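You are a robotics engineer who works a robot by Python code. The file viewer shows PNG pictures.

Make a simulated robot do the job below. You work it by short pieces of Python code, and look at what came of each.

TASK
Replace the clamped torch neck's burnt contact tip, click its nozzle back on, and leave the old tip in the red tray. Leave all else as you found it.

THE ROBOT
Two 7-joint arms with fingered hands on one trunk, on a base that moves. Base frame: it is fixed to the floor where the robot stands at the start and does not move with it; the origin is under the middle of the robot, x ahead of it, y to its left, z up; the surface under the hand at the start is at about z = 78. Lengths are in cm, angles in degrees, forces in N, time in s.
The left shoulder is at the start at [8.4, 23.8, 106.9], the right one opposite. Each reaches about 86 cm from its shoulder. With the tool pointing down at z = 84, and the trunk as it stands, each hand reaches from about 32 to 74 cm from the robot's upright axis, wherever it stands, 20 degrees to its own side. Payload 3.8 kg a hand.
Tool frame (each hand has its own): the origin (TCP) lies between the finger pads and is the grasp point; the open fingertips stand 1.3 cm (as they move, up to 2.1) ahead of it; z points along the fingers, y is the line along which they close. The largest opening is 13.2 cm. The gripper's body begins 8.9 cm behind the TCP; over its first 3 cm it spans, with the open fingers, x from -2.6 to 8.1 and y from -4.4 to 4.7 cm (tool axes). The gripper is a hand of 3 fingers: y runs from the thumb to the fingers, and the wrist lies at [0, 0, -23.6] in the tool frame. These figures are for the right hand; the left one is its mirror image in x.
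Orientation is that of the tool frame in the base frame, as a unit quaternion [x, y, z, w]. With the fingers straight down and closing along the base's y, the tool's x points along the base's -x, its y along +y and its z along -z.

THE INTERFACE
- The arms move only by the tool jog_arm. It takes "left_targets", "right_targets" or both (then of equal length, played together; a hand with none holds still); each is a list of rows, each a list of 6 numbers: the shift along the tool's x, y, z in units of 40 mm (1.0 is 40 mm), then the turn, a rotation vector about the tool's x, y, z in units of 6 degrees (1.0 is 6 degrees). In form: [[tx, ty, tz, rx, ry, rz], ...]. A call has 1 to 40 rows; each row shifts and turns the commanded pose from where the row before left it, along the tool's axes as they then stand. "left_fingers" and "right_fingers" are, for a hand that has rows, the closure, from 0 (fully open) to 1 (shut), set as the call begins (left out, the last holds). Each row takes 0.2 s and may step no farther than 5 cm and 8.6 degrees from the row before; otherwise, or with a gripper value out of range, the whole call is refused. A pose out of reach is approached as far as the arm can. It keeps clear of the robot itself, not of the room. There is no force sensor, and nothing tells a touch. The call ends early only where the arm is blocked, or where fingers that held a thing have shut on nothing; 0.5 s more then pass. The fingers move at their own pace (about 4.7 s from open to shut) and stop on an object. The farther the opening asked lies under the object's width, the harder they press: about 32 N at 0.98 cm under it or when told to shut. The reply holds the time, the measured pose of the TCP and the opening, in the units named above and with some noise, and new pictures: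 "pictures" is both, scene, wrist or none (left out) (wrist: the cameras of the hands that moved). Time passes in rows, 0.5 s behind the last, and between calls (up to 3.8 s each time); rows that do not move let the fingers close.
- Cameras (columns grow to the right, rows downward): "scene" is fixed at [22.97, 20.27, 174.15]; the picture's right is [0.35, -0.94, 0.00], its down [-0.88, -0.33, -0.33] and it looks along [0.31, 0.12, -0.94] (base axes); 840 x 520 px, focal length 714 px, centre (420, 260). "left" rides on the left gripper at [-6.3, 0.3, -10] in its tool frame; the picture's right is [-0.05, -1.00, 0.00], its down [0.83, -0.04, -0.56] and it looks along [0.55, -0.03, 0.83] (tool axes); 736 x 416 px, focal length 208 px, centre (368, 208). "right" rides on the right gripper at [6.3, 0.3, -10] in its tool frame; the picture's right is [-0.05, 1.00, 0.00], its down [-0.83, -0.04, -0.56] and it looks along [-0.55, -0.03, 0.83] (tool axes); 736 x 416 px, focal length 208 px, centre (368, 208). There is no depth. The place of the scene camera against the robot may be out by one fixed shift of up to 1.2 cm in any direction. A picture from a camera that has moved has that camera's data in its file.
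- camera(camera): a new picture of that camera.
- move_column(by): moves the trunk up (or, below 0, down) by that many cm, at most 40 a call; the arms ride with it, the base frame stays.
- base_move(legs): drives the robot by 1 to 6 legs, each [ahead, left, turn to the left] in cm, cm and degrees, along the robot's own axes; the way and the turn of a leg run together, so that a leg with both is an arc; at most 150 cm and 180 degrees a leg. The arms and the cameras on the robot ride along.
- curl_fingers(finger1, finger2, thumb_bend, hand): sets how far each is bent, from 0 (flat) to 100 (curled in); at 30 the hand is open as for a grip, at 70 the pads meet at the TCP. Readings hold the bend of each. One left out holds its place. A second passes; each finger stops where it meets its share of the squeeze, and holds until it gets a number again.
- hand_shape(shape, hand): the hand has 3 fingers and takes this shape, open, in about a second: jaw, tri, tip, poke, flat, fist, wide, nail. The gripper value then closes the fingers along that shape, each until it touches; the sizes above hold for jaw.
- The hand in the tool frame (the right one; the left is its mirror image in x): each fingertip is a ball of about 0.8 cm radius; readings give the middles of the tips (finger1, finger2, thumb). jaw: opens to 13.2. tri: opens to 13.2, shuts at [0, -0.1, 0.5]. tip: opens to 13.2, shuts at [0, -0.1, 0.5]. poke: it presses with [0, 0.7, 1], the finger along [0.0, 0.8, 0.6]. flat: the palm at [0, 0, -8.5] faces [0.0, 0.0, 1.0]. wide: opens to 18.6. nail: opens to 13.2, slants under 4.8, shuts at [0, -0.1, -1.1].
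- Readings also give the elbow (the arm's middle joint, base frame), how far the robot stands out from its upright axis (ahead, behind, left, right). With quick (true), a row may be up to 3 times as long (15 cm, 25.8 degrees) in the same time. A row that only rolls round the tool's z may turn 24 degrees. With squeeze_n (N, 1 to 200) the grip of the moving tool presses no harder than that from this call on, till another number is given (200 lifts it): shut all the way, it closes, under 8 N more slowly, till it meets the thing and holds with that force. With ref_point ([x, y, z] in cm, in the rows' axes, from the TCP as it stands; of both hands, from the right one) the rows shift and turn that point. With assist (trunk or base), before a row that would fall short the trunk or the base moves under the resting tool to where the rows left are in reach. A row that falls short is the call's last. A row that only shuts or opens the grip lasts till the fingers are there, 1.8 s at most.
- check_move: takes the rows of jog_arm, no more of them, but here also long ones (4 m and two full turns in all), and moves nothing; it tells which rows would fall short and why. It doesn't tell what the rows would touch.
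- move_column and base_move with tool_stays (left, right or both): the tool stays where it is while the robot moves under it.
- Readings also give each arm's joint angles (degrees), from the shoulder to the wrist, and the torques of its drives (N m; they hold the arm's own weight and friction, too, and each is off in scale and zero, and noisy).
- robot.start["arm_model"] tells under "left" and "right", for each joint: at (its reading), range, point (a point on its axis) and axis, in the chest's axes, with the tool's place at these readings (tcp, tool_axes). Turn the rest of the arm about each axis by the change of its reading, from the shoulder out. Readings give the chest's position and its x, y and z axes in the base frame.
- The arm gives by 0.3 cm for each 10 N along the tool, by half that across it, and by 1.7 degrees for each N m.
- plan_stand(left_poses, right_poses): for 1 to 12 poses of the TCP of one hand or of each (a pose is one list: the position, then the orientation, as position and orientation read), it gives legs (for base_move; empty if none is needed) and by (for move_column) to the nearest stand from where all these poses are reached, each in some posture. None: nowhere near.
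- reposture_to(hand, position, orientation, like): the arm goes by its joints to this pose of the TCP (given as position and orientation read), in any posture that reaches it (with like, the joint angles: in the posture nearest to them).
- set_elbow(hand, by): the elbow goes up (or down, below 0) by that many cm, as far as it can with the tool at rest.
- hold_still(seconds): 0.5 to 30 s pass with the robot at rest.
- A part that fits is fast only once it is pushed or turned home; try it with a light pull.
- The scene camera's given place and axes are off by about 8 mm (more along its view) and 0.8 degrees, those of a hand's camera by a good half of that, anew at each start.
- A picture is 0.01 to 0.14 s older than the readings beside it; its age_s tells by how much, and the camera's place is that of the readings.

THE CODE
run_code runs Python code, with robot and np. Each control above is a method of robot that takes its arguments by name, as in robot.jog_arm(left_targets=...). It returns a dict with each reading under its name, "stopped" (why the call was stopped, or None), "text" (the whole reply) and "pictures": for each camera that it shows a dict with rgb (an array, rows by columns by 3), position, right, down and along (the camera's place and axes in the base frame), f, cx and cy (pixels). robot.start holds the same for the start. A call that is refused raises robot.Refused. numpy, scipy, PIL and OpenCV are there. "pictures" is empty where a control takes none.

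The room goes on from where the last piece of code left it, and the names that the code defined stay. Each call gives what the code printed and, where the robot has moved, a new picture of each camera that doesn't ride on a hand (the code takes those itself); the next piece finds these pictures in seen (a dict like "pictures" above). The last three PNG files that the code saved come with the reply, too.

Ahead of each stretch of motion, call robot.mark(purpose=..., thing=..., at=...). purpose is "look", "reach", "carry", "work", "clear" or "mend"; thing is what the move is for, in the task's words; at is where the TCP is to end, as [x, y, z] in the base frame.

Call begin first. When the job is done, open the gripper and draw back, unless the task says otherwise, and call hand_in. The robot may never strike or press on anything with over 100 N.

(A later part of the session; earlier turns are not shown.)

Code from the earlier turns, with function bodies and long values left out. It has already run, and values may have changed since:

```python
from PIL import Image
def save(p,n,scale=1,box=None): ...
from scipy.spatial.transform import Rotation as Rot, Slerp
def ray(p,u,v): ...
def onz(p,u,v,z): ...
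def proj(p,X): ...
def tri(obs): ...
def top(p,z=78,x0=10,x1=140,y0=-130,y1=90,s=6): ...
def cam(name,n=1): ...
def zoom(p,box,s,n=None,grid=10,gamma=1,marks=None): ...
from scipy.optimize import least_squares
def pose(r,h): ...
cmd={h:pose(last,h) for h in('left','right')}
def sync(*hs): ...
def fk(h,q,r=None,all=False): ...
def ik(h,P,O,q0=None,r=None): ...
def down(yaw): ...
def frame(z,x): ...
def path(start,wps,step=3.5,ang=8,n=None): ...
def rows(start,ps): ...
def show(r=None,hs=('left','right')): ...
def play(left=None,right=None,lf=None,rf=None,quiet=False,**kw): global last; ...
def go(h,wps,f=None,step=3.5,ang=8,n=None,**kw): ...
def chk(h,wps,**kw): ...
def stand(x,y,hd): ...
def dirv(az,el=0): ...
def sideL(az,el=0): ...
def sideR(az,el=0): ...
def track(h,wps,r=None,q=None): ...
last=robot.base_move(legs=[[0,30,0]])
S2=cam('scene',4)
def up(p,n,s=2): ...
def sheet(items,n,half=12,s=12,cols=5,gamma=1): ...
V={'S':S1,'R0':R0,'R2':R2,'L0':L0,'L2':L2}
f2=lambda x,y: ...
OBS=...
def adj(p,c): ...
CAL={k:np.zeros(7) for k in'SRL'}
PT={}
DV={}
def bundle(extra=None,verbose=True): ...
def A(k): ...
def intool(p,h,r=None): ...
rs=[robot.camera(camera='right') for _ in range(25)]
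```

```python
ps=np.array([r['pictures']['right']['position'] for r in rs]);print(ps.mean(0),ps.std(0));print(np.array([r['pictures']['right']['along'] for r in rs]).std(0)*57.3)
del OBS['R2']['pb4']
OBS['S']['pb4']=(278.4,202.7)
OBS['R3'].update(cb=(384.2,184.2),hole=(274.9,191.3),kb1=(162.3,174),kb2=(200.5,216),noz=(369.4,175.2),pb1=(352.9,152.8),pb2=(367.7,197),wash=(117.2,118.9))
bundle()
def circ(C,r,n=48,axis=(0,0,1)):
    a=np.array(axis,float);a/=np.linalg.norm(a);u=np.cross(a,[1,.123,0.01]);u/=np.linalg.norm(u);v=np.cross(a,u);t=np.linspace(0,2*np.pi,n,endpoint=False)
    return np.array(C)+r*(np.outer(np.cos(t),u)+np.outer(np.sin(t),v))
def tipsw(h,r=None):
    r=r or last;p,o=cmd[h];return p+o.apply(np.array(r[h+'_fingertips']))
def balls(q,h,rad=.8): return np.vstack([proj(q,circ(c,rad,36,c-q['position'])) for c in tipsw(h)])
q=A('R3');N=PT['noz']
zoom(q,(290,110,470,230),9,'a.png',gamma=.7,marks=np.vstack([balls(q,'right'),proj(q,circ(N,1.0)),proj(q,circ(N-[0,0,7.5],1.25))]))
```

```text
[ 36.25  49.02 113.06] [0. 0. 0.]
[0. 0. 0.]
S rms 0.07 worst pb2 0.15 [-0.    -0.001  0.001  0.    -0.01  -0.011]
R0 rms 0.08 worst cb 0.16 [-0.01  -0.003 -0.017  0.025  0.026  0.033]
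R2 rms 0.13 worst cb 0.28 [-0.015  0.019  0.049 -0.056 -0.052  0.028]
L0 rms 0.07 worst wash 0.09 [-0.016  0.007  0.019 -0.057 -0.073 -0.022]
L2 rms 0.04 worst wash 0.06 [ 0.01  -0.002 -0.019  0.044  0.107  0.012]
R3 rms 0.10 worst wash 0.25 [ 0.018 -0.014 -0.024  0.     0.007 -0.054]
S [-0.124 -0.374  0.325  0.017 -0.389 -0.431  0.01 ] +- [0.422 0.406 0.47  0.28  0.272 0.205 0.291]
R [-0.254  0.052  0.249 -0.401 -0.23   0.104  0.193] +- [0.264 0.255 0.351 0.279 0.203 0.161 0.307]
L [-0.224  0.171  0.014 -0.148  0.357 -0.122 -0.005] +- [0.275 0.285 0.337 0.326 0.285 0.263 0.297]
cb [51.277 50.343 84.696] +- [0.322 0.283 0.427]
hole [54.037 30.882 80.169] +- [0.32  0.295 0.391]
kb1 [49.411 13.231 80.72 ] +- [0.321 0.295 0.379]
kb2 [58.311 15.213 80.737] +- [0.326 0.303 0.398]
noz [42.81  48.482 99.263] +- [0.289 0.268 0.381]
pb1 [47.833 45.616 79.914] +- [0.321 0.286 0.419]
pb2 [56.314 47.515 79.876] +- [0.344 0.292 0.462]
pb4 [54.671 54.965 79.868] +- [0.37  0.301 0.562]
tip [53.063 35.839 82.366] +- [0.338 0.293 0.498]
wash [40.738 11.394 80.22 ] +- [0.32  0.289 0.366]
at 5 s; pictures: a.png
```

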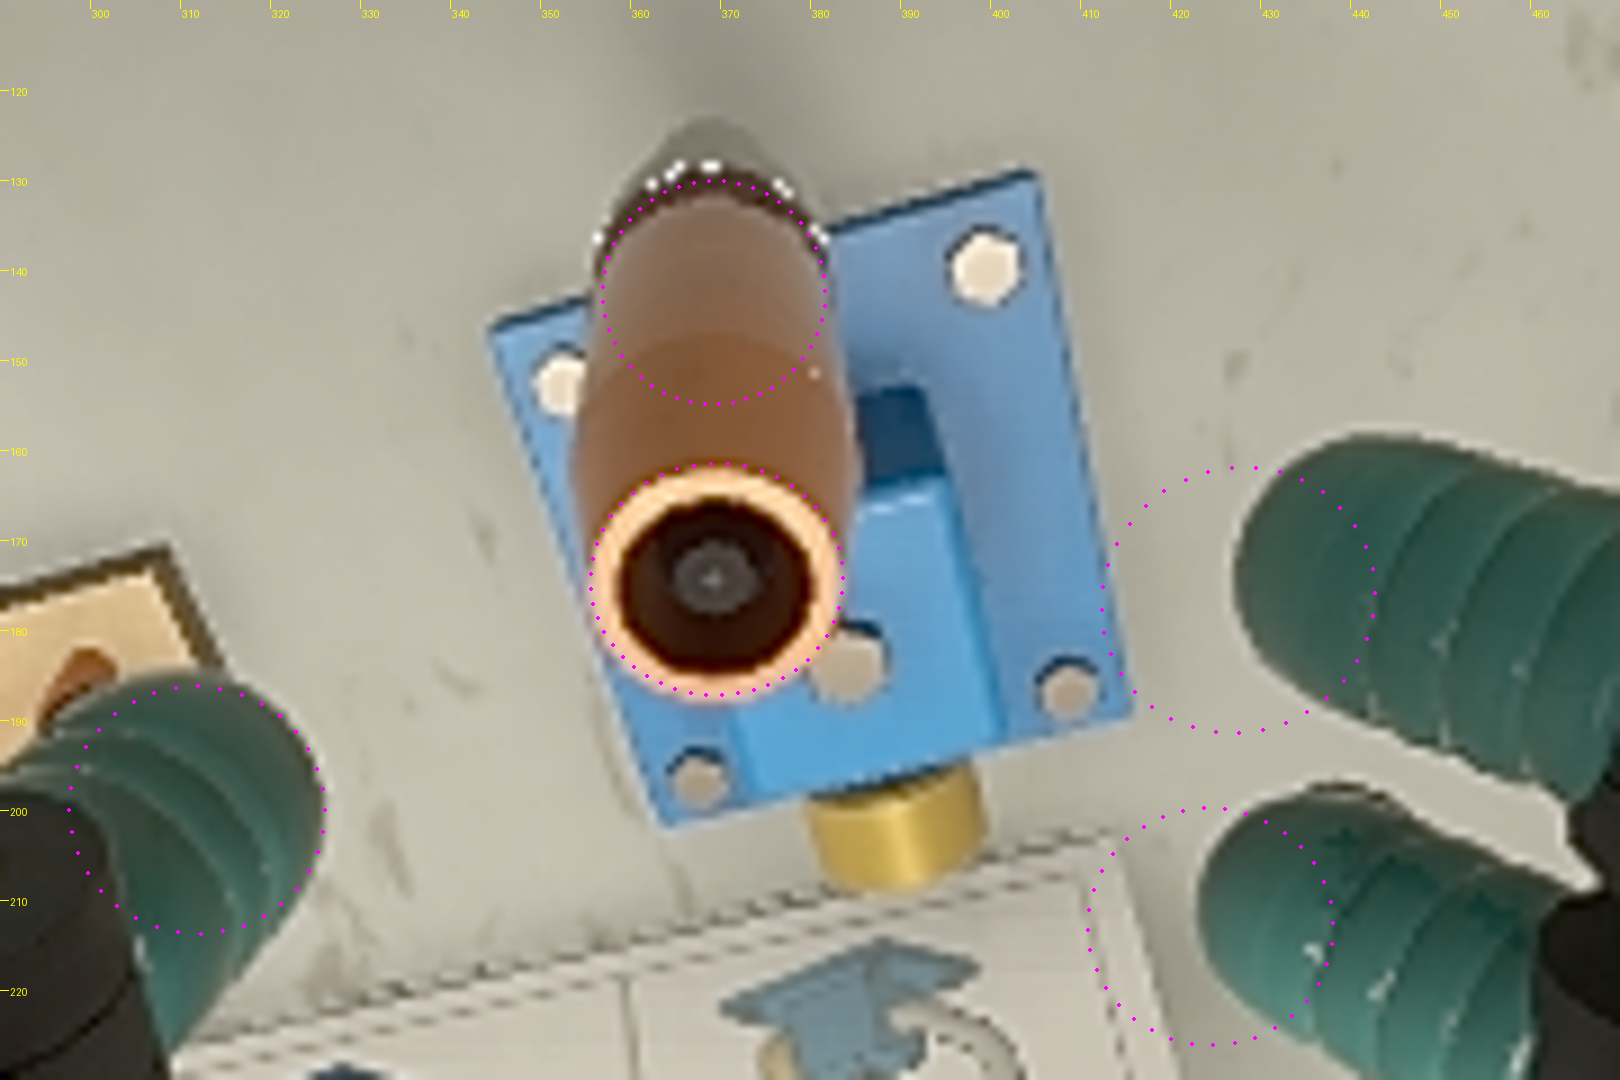

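```python
last=robot.hold_still(seconds=0.5);show(last,['right'])
V['R4']=cam('right',4);print(V['R4']['position'],V['R4']['age_s'])
q=A('R4');N=PT['noz']
zoom(q,(290,110,470,230),9,'a.png',gamma=.7,marks=np.vstack([balls(q,'right'),proj(q,circ(N,1.0)),proj(q,circ(N-[0,0,7.5],1.25))]))
```

```text
t 5.6 stopped None chest [4.18, 29.94, 107.41] base [0.04, 29.8, 0.4]
right [ 42.6   48.66 102.96] err [-0.1   0.06 -0.04] rot err [0. 0. 0.] gap 4.97 bend [55.0, 55.0, 55.0]
   tips [[1.16, 3.36, 0.48], [-1.17, 3.32, 0.48], [-0.04, -3.39, 0.38]] 
   q [141.3, 10.7, -70.8, 59.1, 107.7, -100.5, -8.0] tau [14.09, 6.52, 5.73, -1.35, 0.21, -0.08, -0.15] elbow [35.61, 20.09, 120.2]
[ 36.24  49.02 113.08] 0.109
at 6 s; pictures: scene, a.png
```

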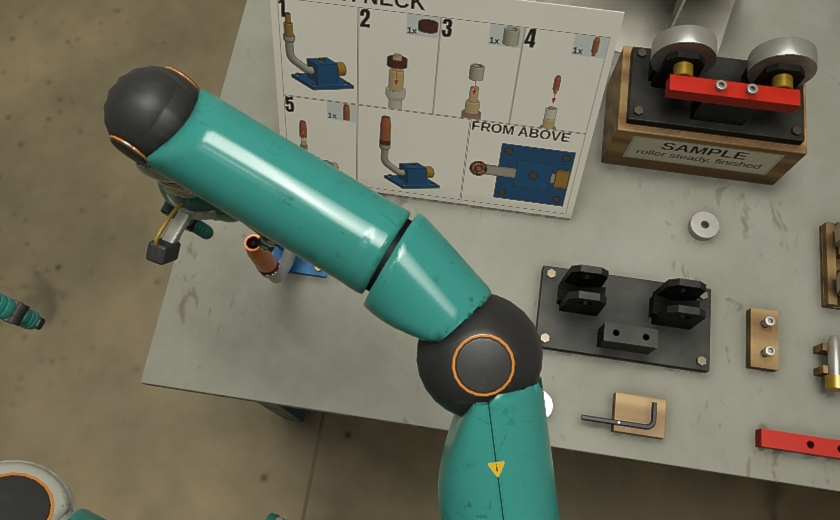

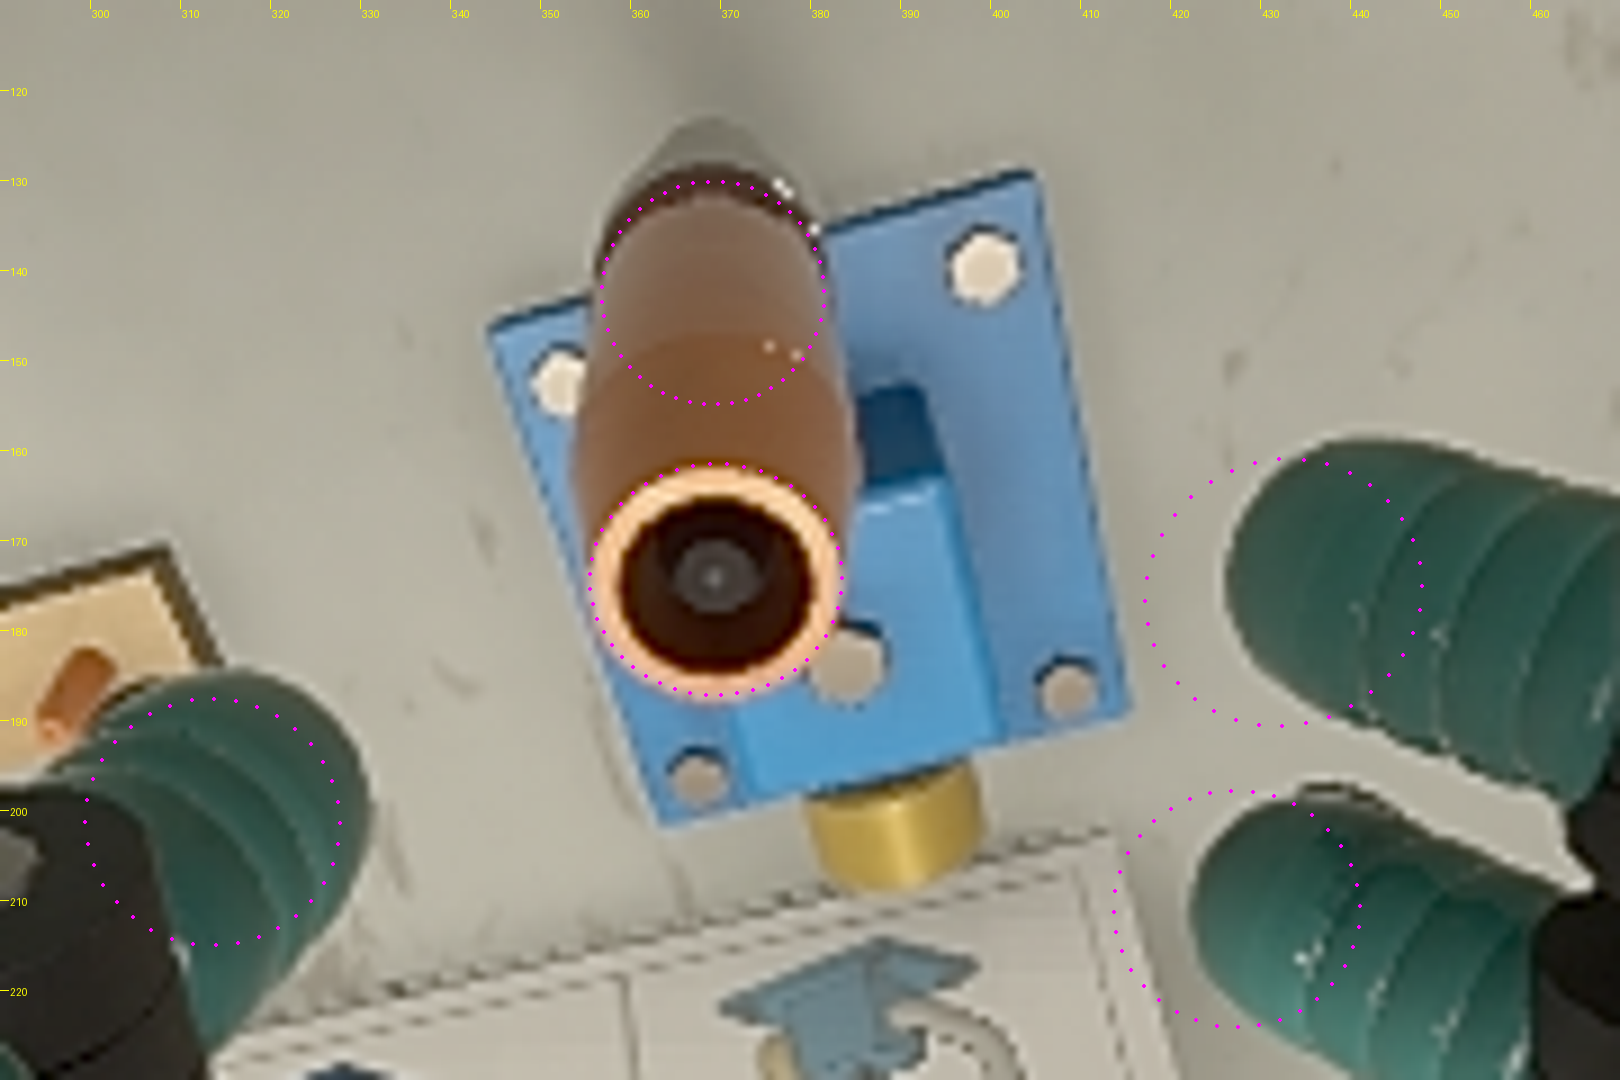

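```python
OBS['R4']=dict(cb=(384.1,184.1),noz=(369.5,175.2),pb1=(352.8,152.7),pb2=(367.6,196.8),pb3=(399.4,139.9),pb4=(408.4,186.8))
robot.mark(purpose='reach',thing='nozzle',at=[42.8,48.3,96])
go('right',[([42.85,48.25,100.3],down(64))],n=[8]);last=robot.hold_still(seconds=0.5);show(last,['right'])
V['R5']=cam('right',4);up(V['R5'],'R.png')
def pred(k,names,**kw):
    q=A(k);o={n:tuple(proj(q,PT[n]).round(1)) for n in names}
    o={n:uv for n,uv in o.items() if 0<uv[0]<736 and 0<uv[1]<416}
    sheet([(k+' '+n,V[k],uv) for n,uv in o.items()],'a.png',**{**dict(half=10,s=14,cols=6),**kw});return o
o=pred('R5',list(PT))
q=A('R5');zoom(q,(290,110,470,230),9,'b.png',gamma=.7,marks=np.vstack([balls(q,'right'),proj(q,circ(N,1.0))]));print(o)
```

```text
t 7.7 stopped None chest [4.09, 29.97, 107.36] base [0.04, 29.8, 0.4]
right [ 42.73  48.25 100.4 ] err [-0.12  0.    0.1 ] rot err [-0.061  0.097  0.169] gap 5.03 bend [55.0, 55.0, 55.0]
   tips [[1.16, 3.36, 0.48], [-1.17, 3.32, 0.48], [-0.04, -3.39, 0.38]] 
   q [136.5, 10.9, -68.6, 62.8, 103.1, -100.2, -70.3] tau [14.34, 5.6, 6.22, -1.48, 0.25, -0.12, -0.1] elbow [36.87, 19.59, 117.93]
t 8.2 stopped None chest [4.09, 29.97, 107.36] base [0.04, 29.8, 0.4]
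right [ 42.71  48.25 100.42] err [-0.14  0.    0.12] rot err [-0.061  0.097  0.011] gap 5.03 bend [55.0, 55.0, 55.0]
   tips [[1.16, 3.36, 0.48], [-1.17, 3.32, 0.48], [-0.04, -3.39, 0.38]] 
   q [136.5, 10.8, -68.6, 62.8, 103.1, -100.3, -70.1] tau [14.22, 5.64, 6.13, -1.52, 0.21, -0.07, -0.14] elbow [36.87, 19.59, 117.93]
{'cb': (np.float64(321.8), np.float64(175.7)), 'hole': (np.float64(203.3), np.float64(27.4)), 'noz': (np.float64(373.1), np.float64(192.5)), 'pb1': (np.float64(328.1), np.float64(122.0)), 'pb2': (np.float64(289.8), np.float64(162.1)), 'tip': (np.float64(235.0), np.float64(69.8)), 'pb4': (np.float64(327.0), np.float64(194.3))}
at 8 s; pictures: scene, R.png, a.png, b.png
```

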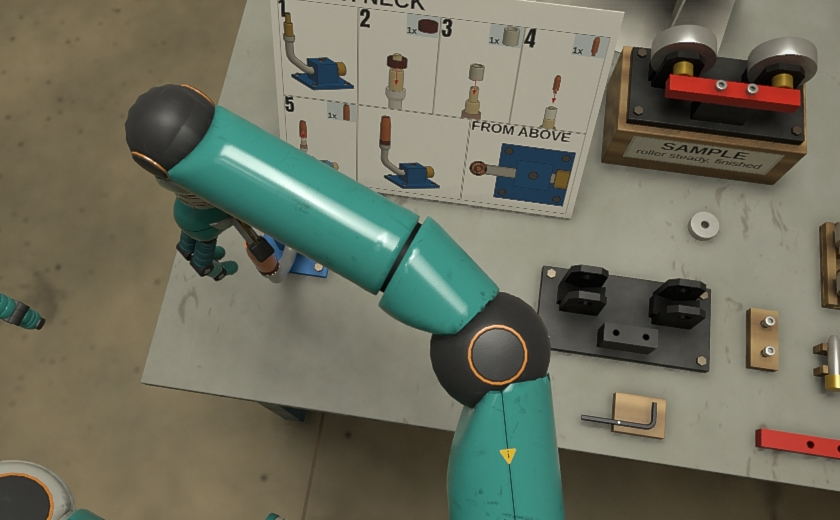

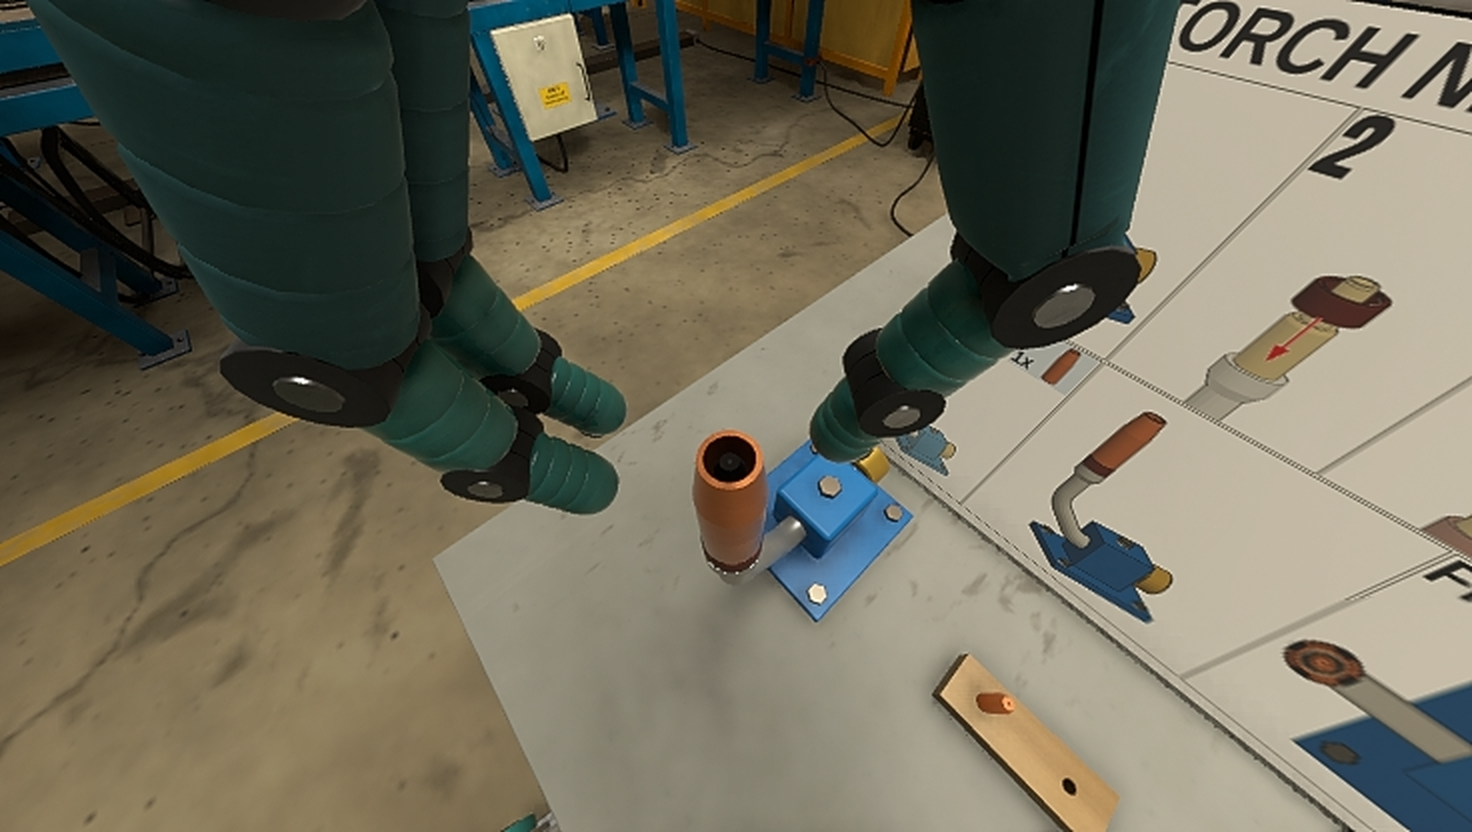

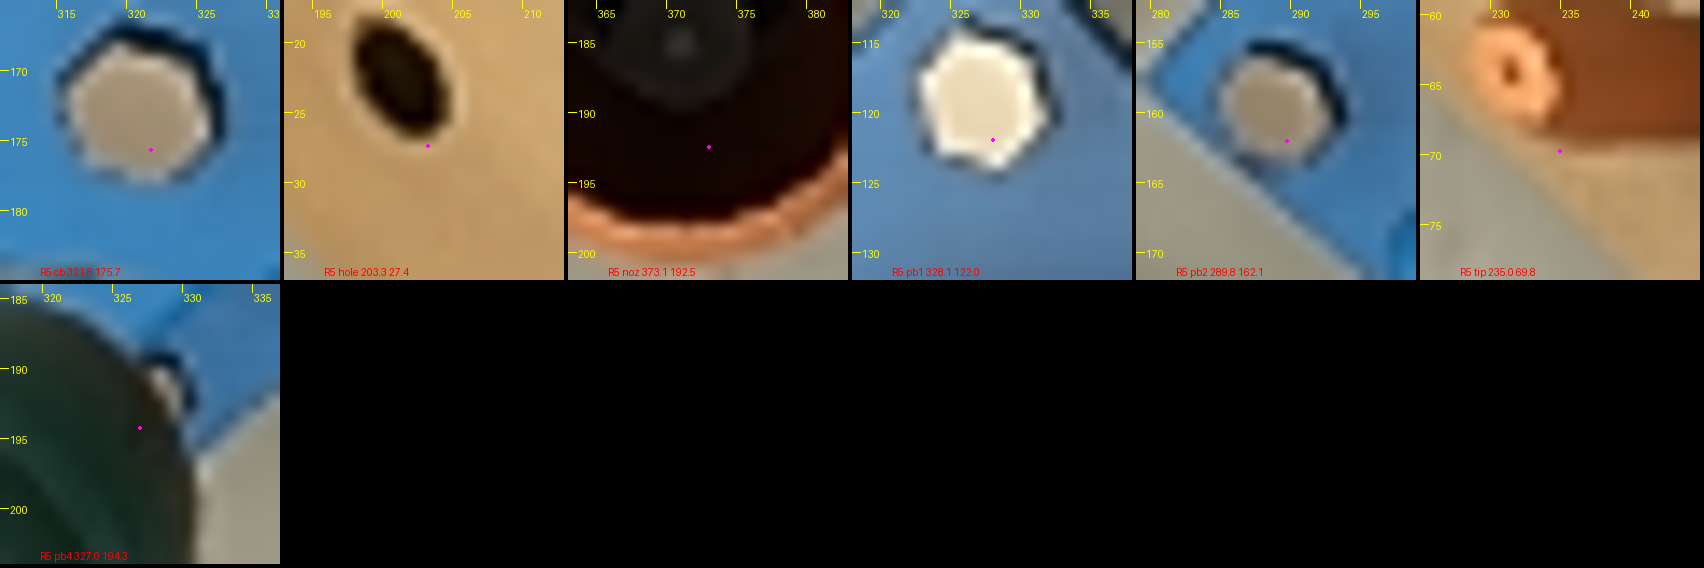

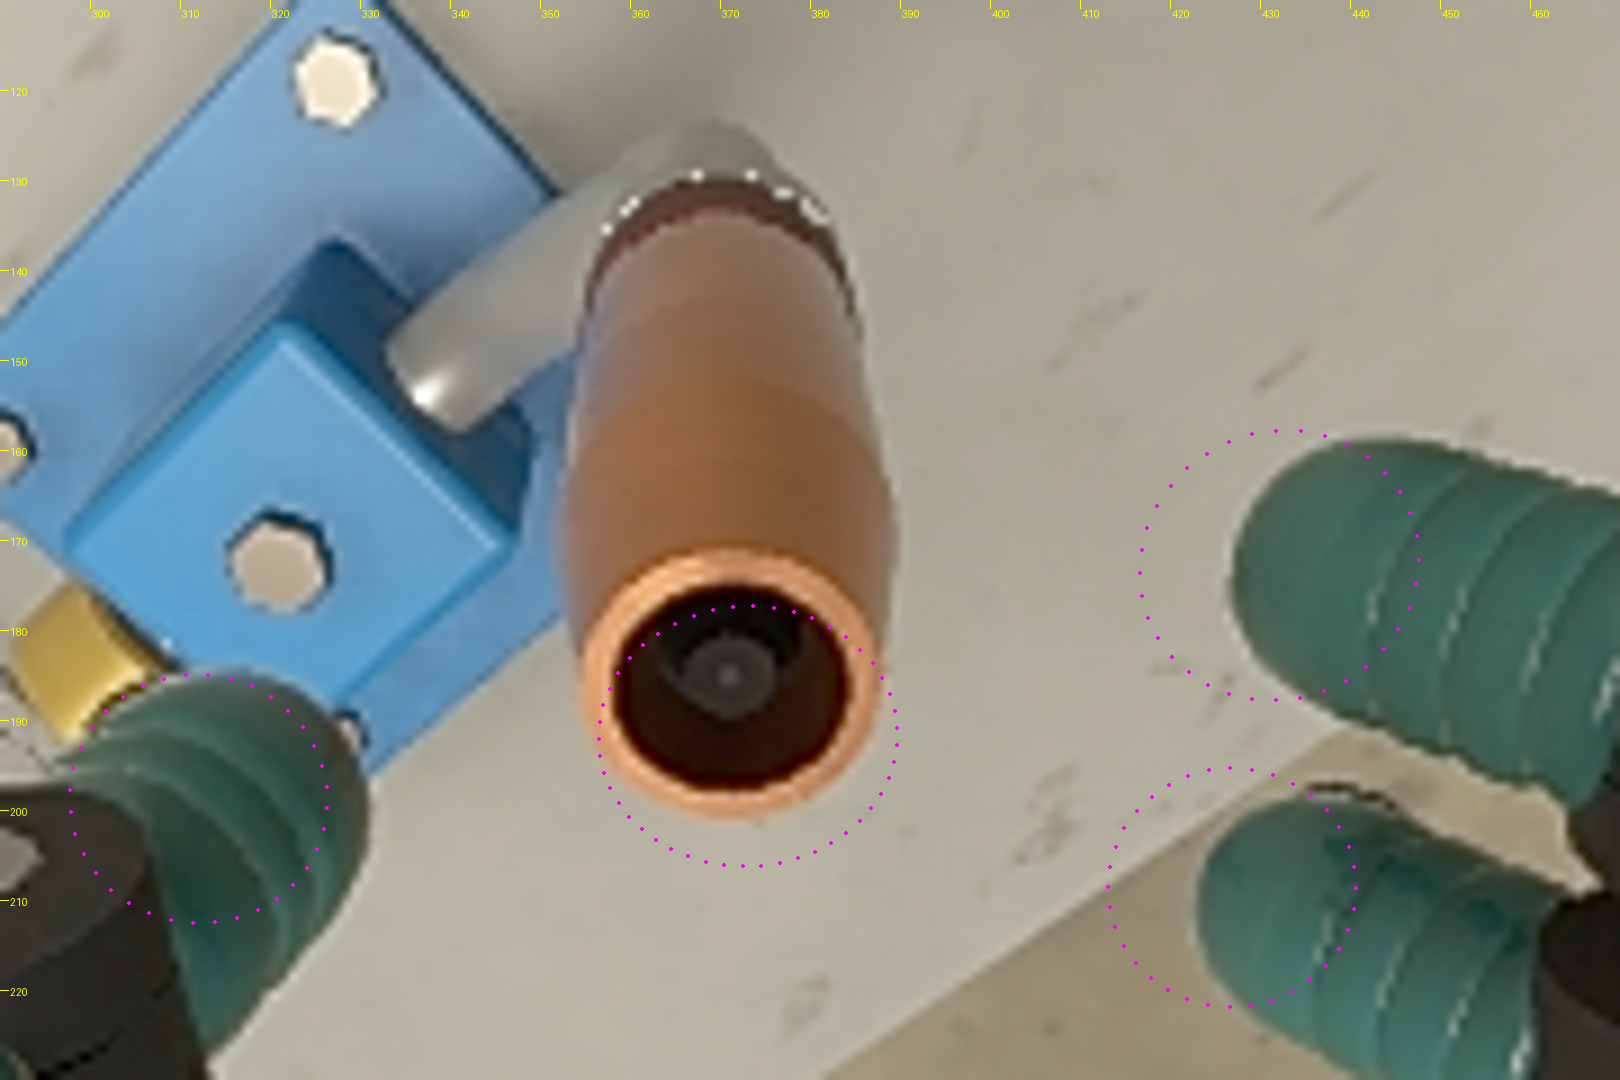

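```python
OBS['R5']=dict(cb=(320.8,173.1),hole=(201.3,22.5),pb1=(327.2,119.2),pb2=(289,159.9),tip=(231.5,64.2),noz=(371.3,186.7),old=(371,185))
OBS['R4'].update(tip=(295.6,191.2),old=(369.3,174.1),noz=(369.5,175.4));OBS['R3'].update(old=(369.2,174.3),noz=(369.4,175.5));OBS['S']['old']=(253.5,243.3)
bundle()
def tipsw(h,r=None):
    r=r or last;p,o=pose(r,h);return p+o.apply(np.array(r[h+'_fingertips']))
N=PT['noz'];q=A('R5');zoom(q,(290,110,470,230),9,'b.png',gamma=.7,marks=np.vstack([balls(q,'right'),proj(q,circ(N,1.0)),proj(q,circ(N-[0,0,2.4],1.25)),proj(q,circ(N-[0,0,7],1.25))]))
```

```text
S rms 0.10 worst pb2 0.22 [ 0.001 -0.002  0.001 -0.004 -0.012 -0.009]
R0 rms 0.09 worst cb 0.20 [-0.006 -0.01  -0.017  0.053  0.025  0.041]
R2 rms 0.14 worst tip 0.27 [-0.025  0.027  0.056 -0.055 -0.064  0.053]
L0 rms 0.05 worst wash 0.05 [-0.01   0.008  0.015 -0.051 -0.049 -0.006]
L2 rms 0.03 worst wash 0.04 [ 0.007 -0.005 -0.016  0.044  0.083 -0.004]
R3 rms 0.09 worst wash 0.28 [ 0.018 -0.011 -0.031 -0.003 -0.013 -0.043]
R4 rms 0.11 worst tip 0.34 [-0.001 -0.012  0.002 -0.043  0.033 -0.045]
R5 rms 0.10 worst tip 0.17 [ 0.002  0.012  0.002  0.021 -0.002  0.006]
S [ 0.365 -0.667  0.511 -0.129 -0.477 -0.339 -0.   ] +- [0.294 0.276 0.46  0.185 0.215 0.176 0.291]
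R [-0.522  0.213  0.489 -0.352 -0.237  0.153  0.134] +- [0.067 0.208 0.307 0.147 0.136 0.129 0.251]
L [-0.094  0.123 -0.041 -0.086  0.402 -0.123 -0.014] +- [0.226 0.26  0.321 0.297 0.281 0.249 0.297]
cb [51.498 50.042 84.618] +- [0.108 0.089 0.392]
hole [54.205 30.587 80.085] +- [0.11  0.116 0.373]
kb1 [49.581 12.956 80.63 ] +- [0.131 0.129 0.377]
kb2 [58.471 14.929 80.645] +- [0.14  0.14  0.383]
noz [43.084 48.196 99.138] +- [0.067 0.067 0.369]
old [43.087 48.183 98.929] +- [0.067 0.067 0.371]
pb1 [48.045 45.33  79.835] +- [0.099 0.092 0.391]
pb2 [56.523 47.231 79.777] +- [0.141 0.104 0.415]
pb3 [-387142.666 -171256.287 1308486.499] +- [1.302e+10 5.763e+09 4.401e+10]
pb4 [54.885 54.668 79.758] +- [0.178 0.117 0.481]
tip [53.113 35.48  82.662] +- [0.107 0.107 0.38 ]
wash [40.913 11.13  80.135] +- [0.128 0.122 0.372]
at 8 s; pictures: b.png
```

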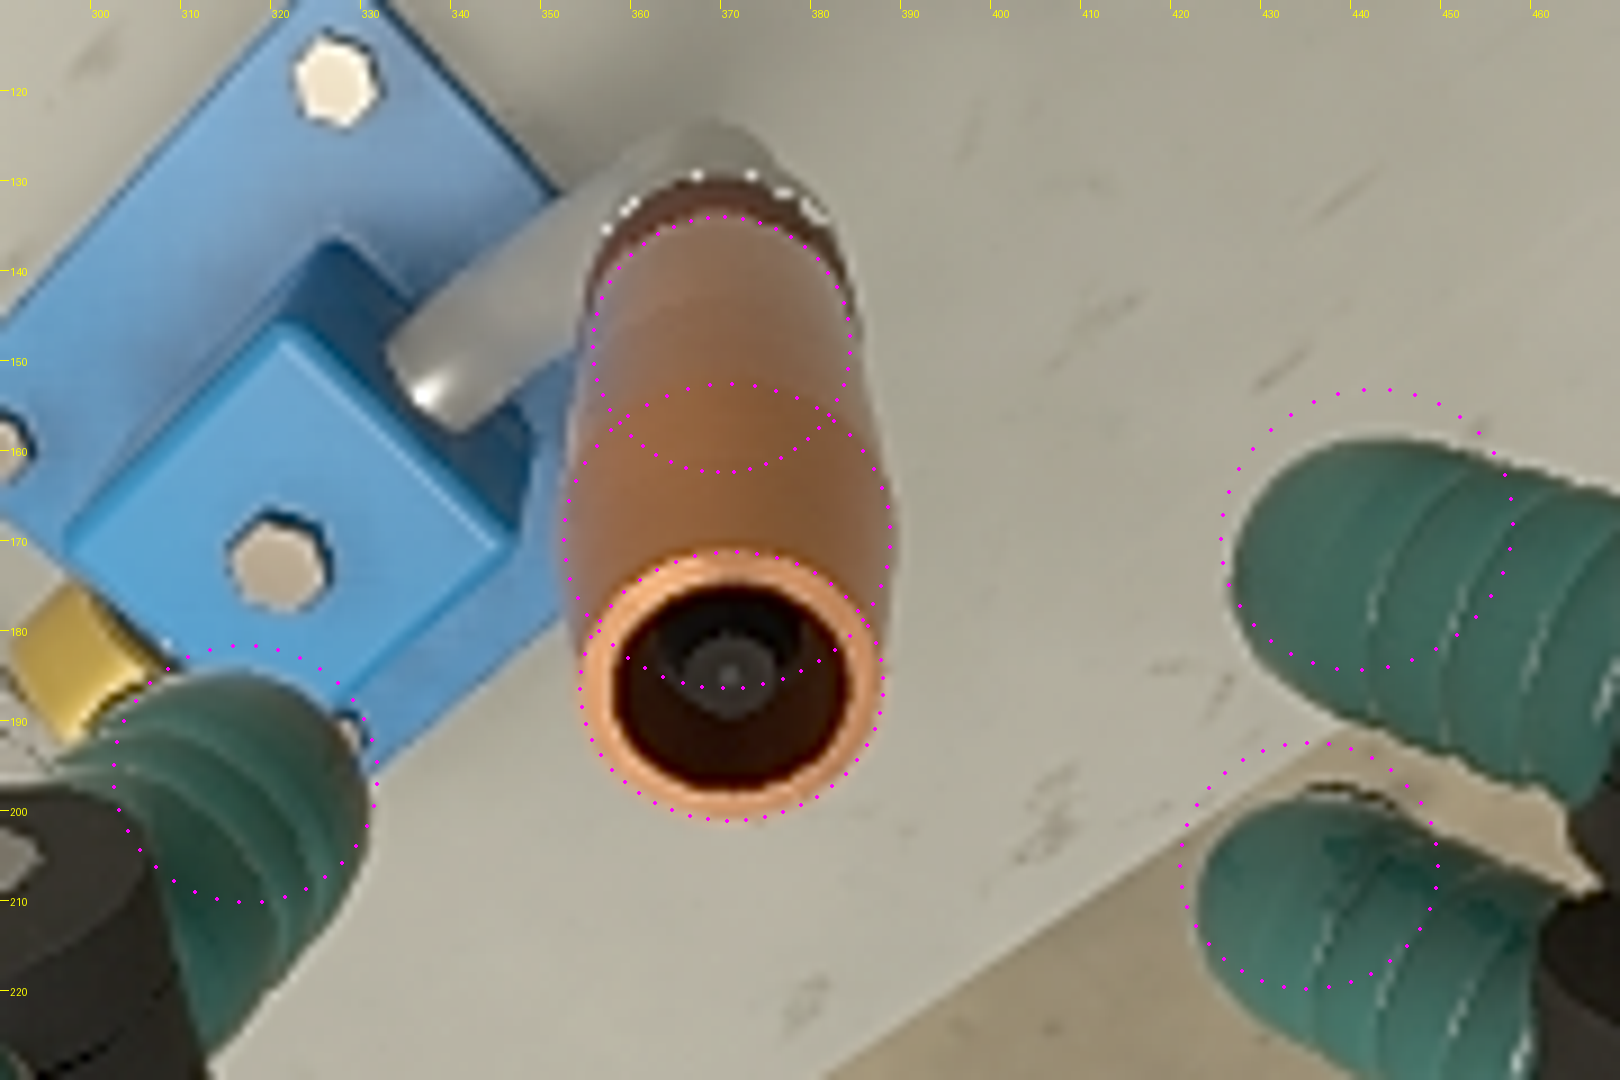

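```python
del OBS['R4']['pb3'];PT.pop('pb3')
cmd['right']=(cmd['right'][0]+[-.12,.01,.04],cmd['right'][1])
AX=np.array([43.085,48.19,0]);Z=np.array([0,0,1.])
def at(axis,z,o,off): return (np.array([axis[0],axis[1],z])-o.apply(off),o)
g=at(AX,96.0,down(64),[0,.15,0])
robot.mark(purpose='reach',thing='nozzle',at=list(g[0]))
go('right',[g],f=0.70,n=[3],quiet=True)
go('right',[g],f=1,n=[2])
V['R6']=cam('right',3)
robot.mark(purpose='work',thing='nozzle',at=list(g[0]+1.5*Z))
go('right',[(g[0]+1.5*Z,None)],n=[5])
V['R7']=cam('right',3)
def pair(ks,box,s,n='b.png',**kw):
    ims=[zoom(V[k],box,s,**kw) for k in ks];out=Image.new('RGB',(sum(i.width+4 for i in ims),ims[0].height));x=0
    for i in ims: out.paste(i,(x,0));x+=i.width+4
    out.save(n)
pair(['R6','R7'],(310,100,440,260),6,gamma=.8)
```

```text
t 11.3 stopped None chest [4.08, 29.98, 107.36] base [0.04, 29.8, 0.4]
right [43.46 48.24 95.95] err [ 0.24   0.116 -0.05 ] rot err [0.134 0.219 0.011] gap 1.72 bend [65.0, 65.0, 65.0]
   tips [[1.18, 1.64, 0.49], [-1.18, 1.56, 0.48], [-0.05, -1.66, 0.31]] 
   q [131.9, 10.9, -70.4, 65.7, 100.1, -97.1, -69.6] tau [15.05, 7.58, 6.54, -2.0, -0.53, -0.29, -0.18] elbow [37.67, 18.98, 115.44]
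t 12.9 stopped None chest [4.08, 29.97, 107.36] base [0.04, 29.8, 0.4]
right [43.48 48.27 97.61] err [0.26  0.146 0.11 ] rot err [0.194 0.121 0.011] gap 1.67 bend [65.0, 65.0, 65.0]
   tips [[1.18, 1.64, 0.49], [-1.18, 1.56, 0.48], [0.0, -1.46, 0.34]] 
   q [133.3, 10.9, -69.3, 64.5, 100.6, -98.6, -70.0] tau [14.13, 6.01, 6.16, -1.26, 0.01, -0.16, -0.1] elbow [37.51, 19.24, 116.23]
at 13 s; pictures: scene, b.png
```

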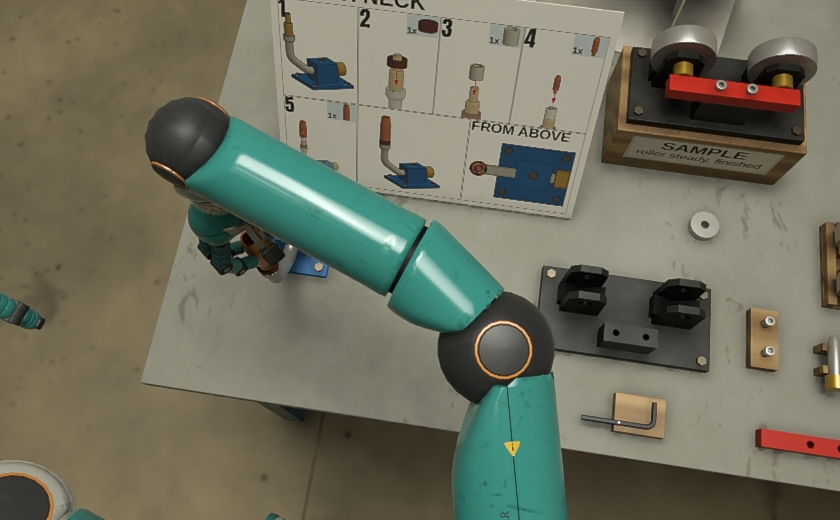

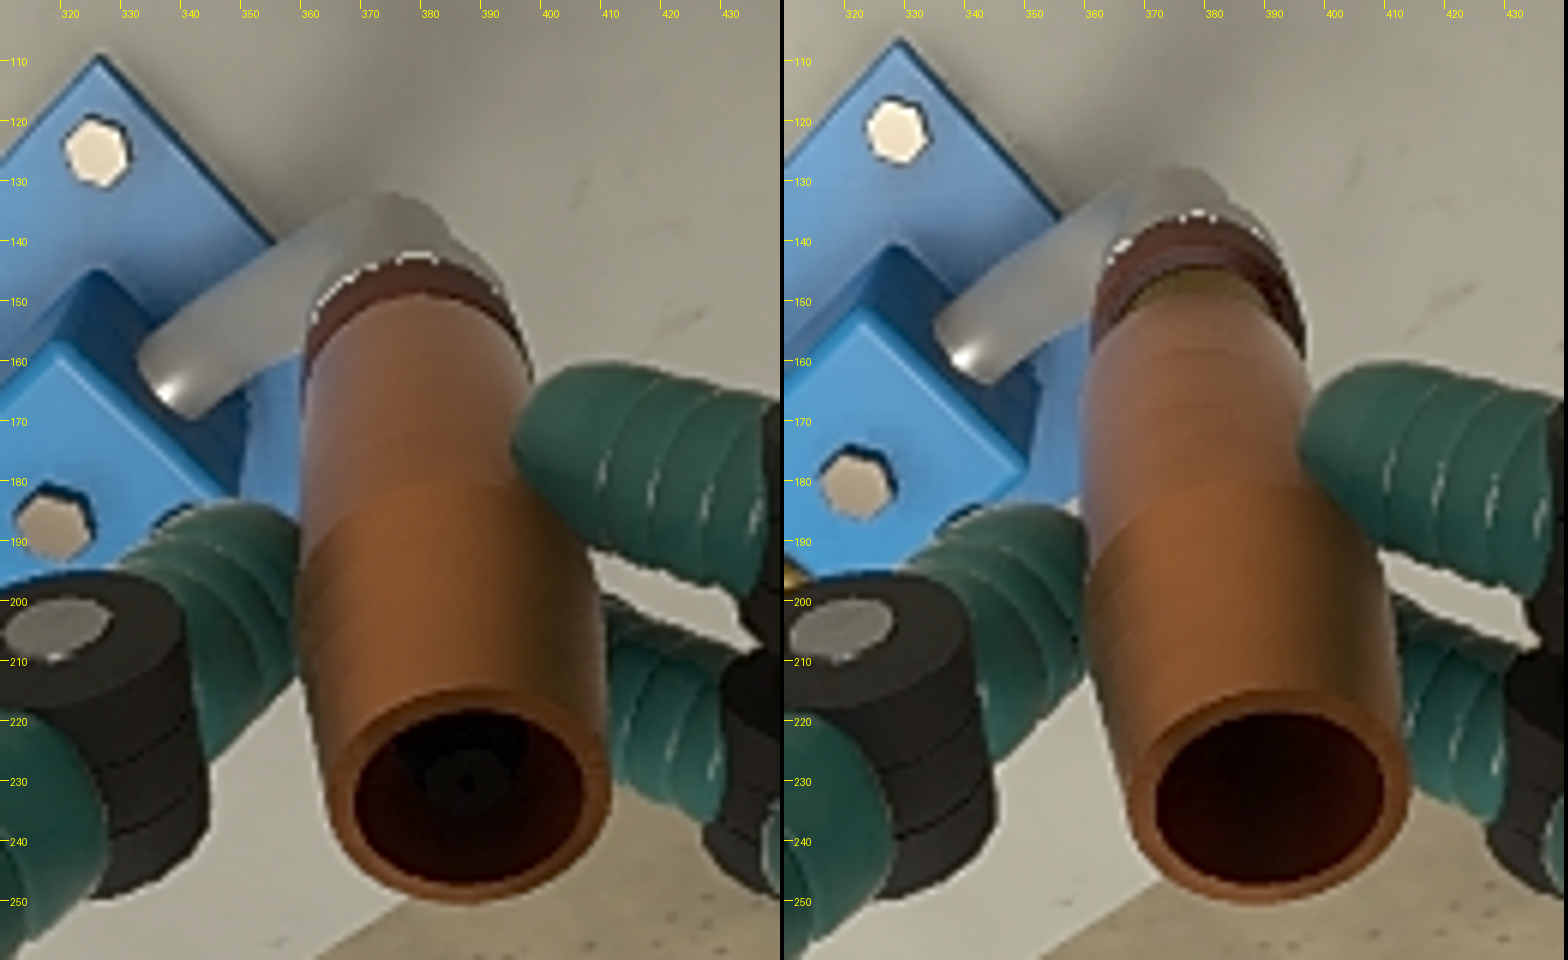

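```python
robot.mark(purpose='work',thing='nozzle',at=[43.35,48.15,104.5])
go('right',[([43.33,48.13,98.6],None)],n=[3])
V['R8']=cam('right',3)
pair(['R7','R8'],(310,100,440,260),6,gamma=.8)
```

```text
t 13.8 stopped None chest [4.08, 29.98, 107.36] base [0.04, 29.8, 0.4]
right [43.44 48.18 98.69] err [0.11 0.05 0.09] rot err [0.036 0.158 0.011] gap 1.67 bend [65.0, 65.0, 65.0]
   tips [[1.18, 1.64, 0.49], [-1.18, 1.56, 0.48], [0.0, -1.46, 0.34]] 
   q [134.2, 10.8, -68.5, 63.3, 101.1, -99.7, -70.5] tau [14.89, 6.22, 6.61, -1.59, -0.09, -0.26, -0.15] elbow [37.37, 19.41, 117.06]
at 14 s; pictures: scene, b.png
```

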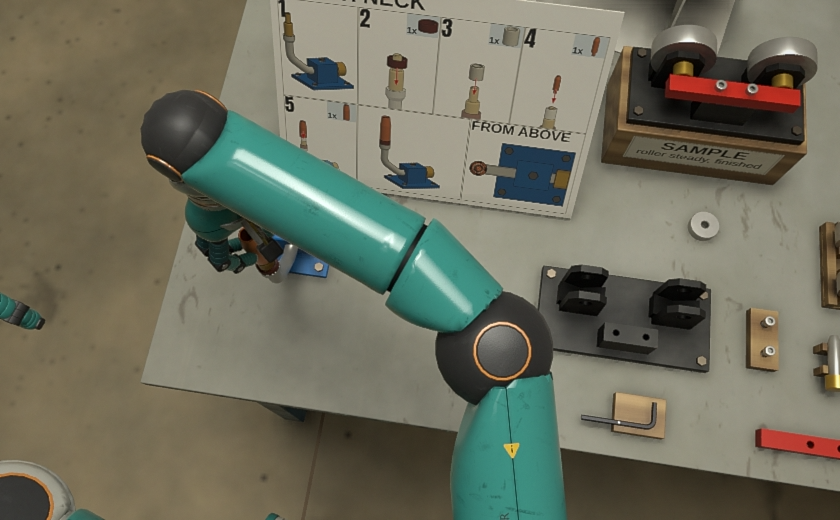

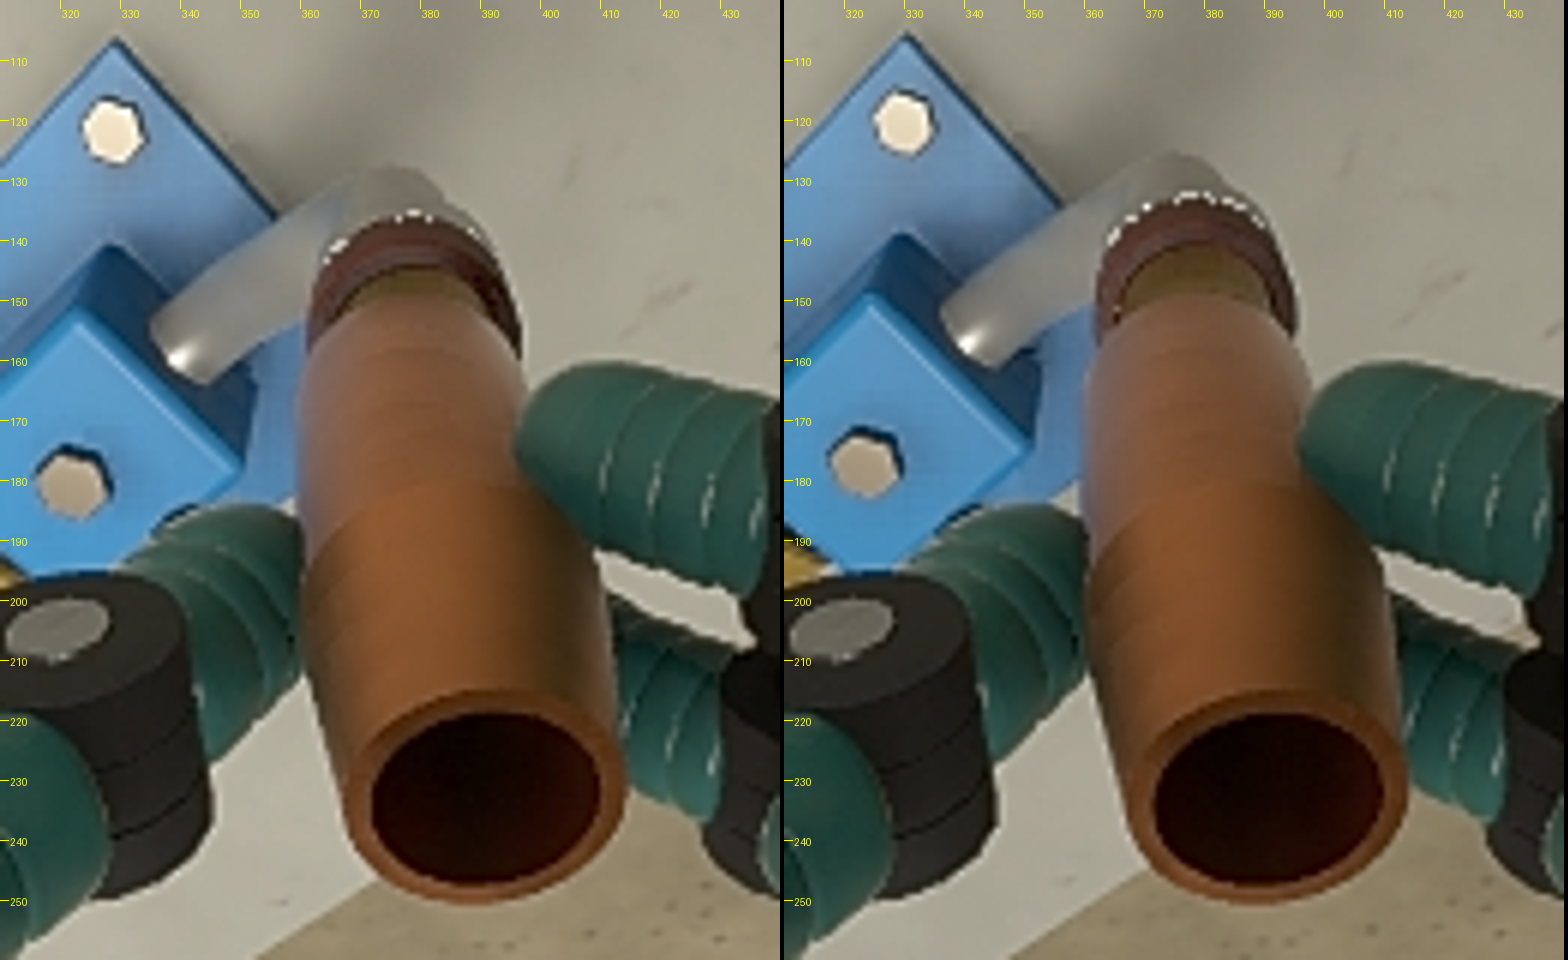

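```python
go('right',[([43.33,48.13,104.6],None)],step=1.0)
V['R9']=cam('right',3)
zoom(V['R9'],(310,100,440,260),6,'b.png',gamma=.8)
V['S2']=S2
cs=[('R2',f2(388,817)),('R5',f2(433,559)),('S2',(141,383)),('L0',(240,104)),('L2',f2(693,606))]
sheet([(k,V[k],uv) for k,uv in cs],'a.png',half=10,s=14)
print(tri([(A(k),*uv) for k,uv in cs]),tri([(A(k),*uv) for k,uv in cs[:3]]))
```

```text
t 15.5 stopped None chest [4.17, 29.95, 107.25] base [0.04, 29.8, 0.4]
right [ 43.56  48.21 104.69] err [0.23 0.08 0.09] rot err [-0.061  0.097  0.108] gap 1.71 bend [65.0, 65.0, 65.0]
   tips [[1.18, 1.64, 0.49], [-1.18, 1.56, 0.48], [0.0, -1.46, 0.34]] 
   q [140.9, 10.2, -66.7, 55.6, 104.7, -104.5, -74.2] tau [14.09, 7.07, 5.81, -1.31, 0.16, -0.01, -0.11] elbow [35.64, 20.38, 120.08]
(array([25.019, 60.888, 78.829]), [array([-2.752,  1.322]), array([-0.301, -1.803]), array([ 1.79, -0.55]), array([-3.773,  1.086]), array([-0.277,  0.12 ])]) (array([24.891, 61.261, 78.656]), [array([-0.676,  0.253]), array([ 0.257, -0.293]), array([-0.656, -0.446])])
at 16 s; pictures: scene, b.png, a.png
```

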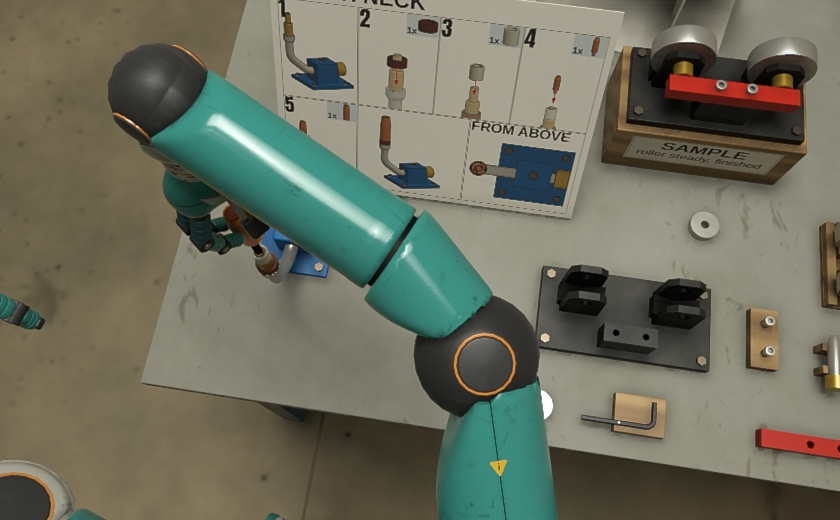

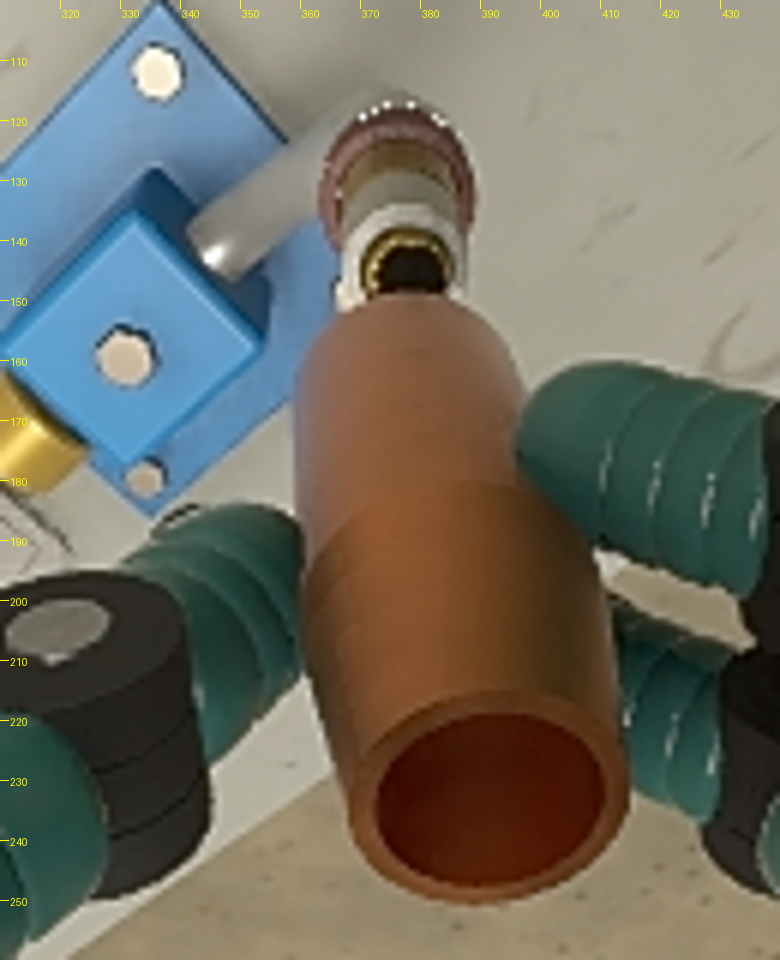

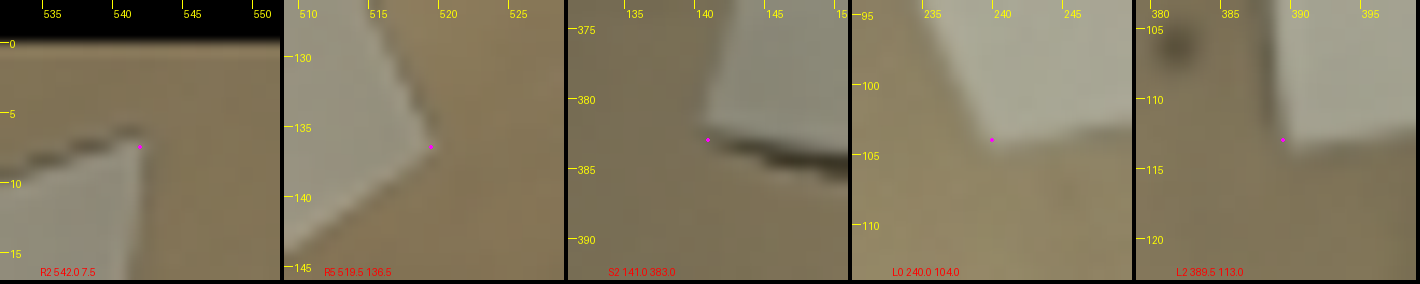

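```python
OBS['R2']['cor']=(542.2,7);OBS['R5']['cor']=(519.8,136.5);OBS['S']['cor']=(140.6,382.2);OBS['L0']['cor']=(239.9,104.6);OBS['L2']['cor']=(389.8,114)
track('left',[([43.1,48.2,104],down(20)),([43.1,48.2,98],down(-70))])
sync('right')
rp=path(cmd['right'],[([43.3,42,104],None),([42.5,33,97],None),([42,29,88],None),([42,29,83.4],None)],n=[2,4,3,3])
lp=path(cmd['left'],[([31,63,112],down(8)),([43.1,48.2,104],down(24))],n=[5,7])
print(robot.check_move(left_targets=rows(cmd['left'],lp),right_targets=rows(cmd['right'],rp))['text'])
```

```text
left [ 43.1  48.2 104. ] [ -8. 147.  55. 103. -46.  83. -19.] worst 0.00 elbow [ 23.  70. 129.]
   left [43.1 48.2 98. ] [ -23.  143.   66.  109.  -56.   80. -102.] worst 0.00 elbow [ 25.  72. 125.]
every row is in reach
left fingertips at the last pose, as now bent (base frame): [[41.1, 55.5, 103.5], [39.0, 54.5, 103.5], [46.1, 41.4, 103.5]]
right fingertips at the last pose, as now bent (base frame): [[39.8, 28.7, 82.8], [41.0, 30.8, 82.8], [43.2, 28.4, 83.0]]
at 16 s; pictures: scene
```

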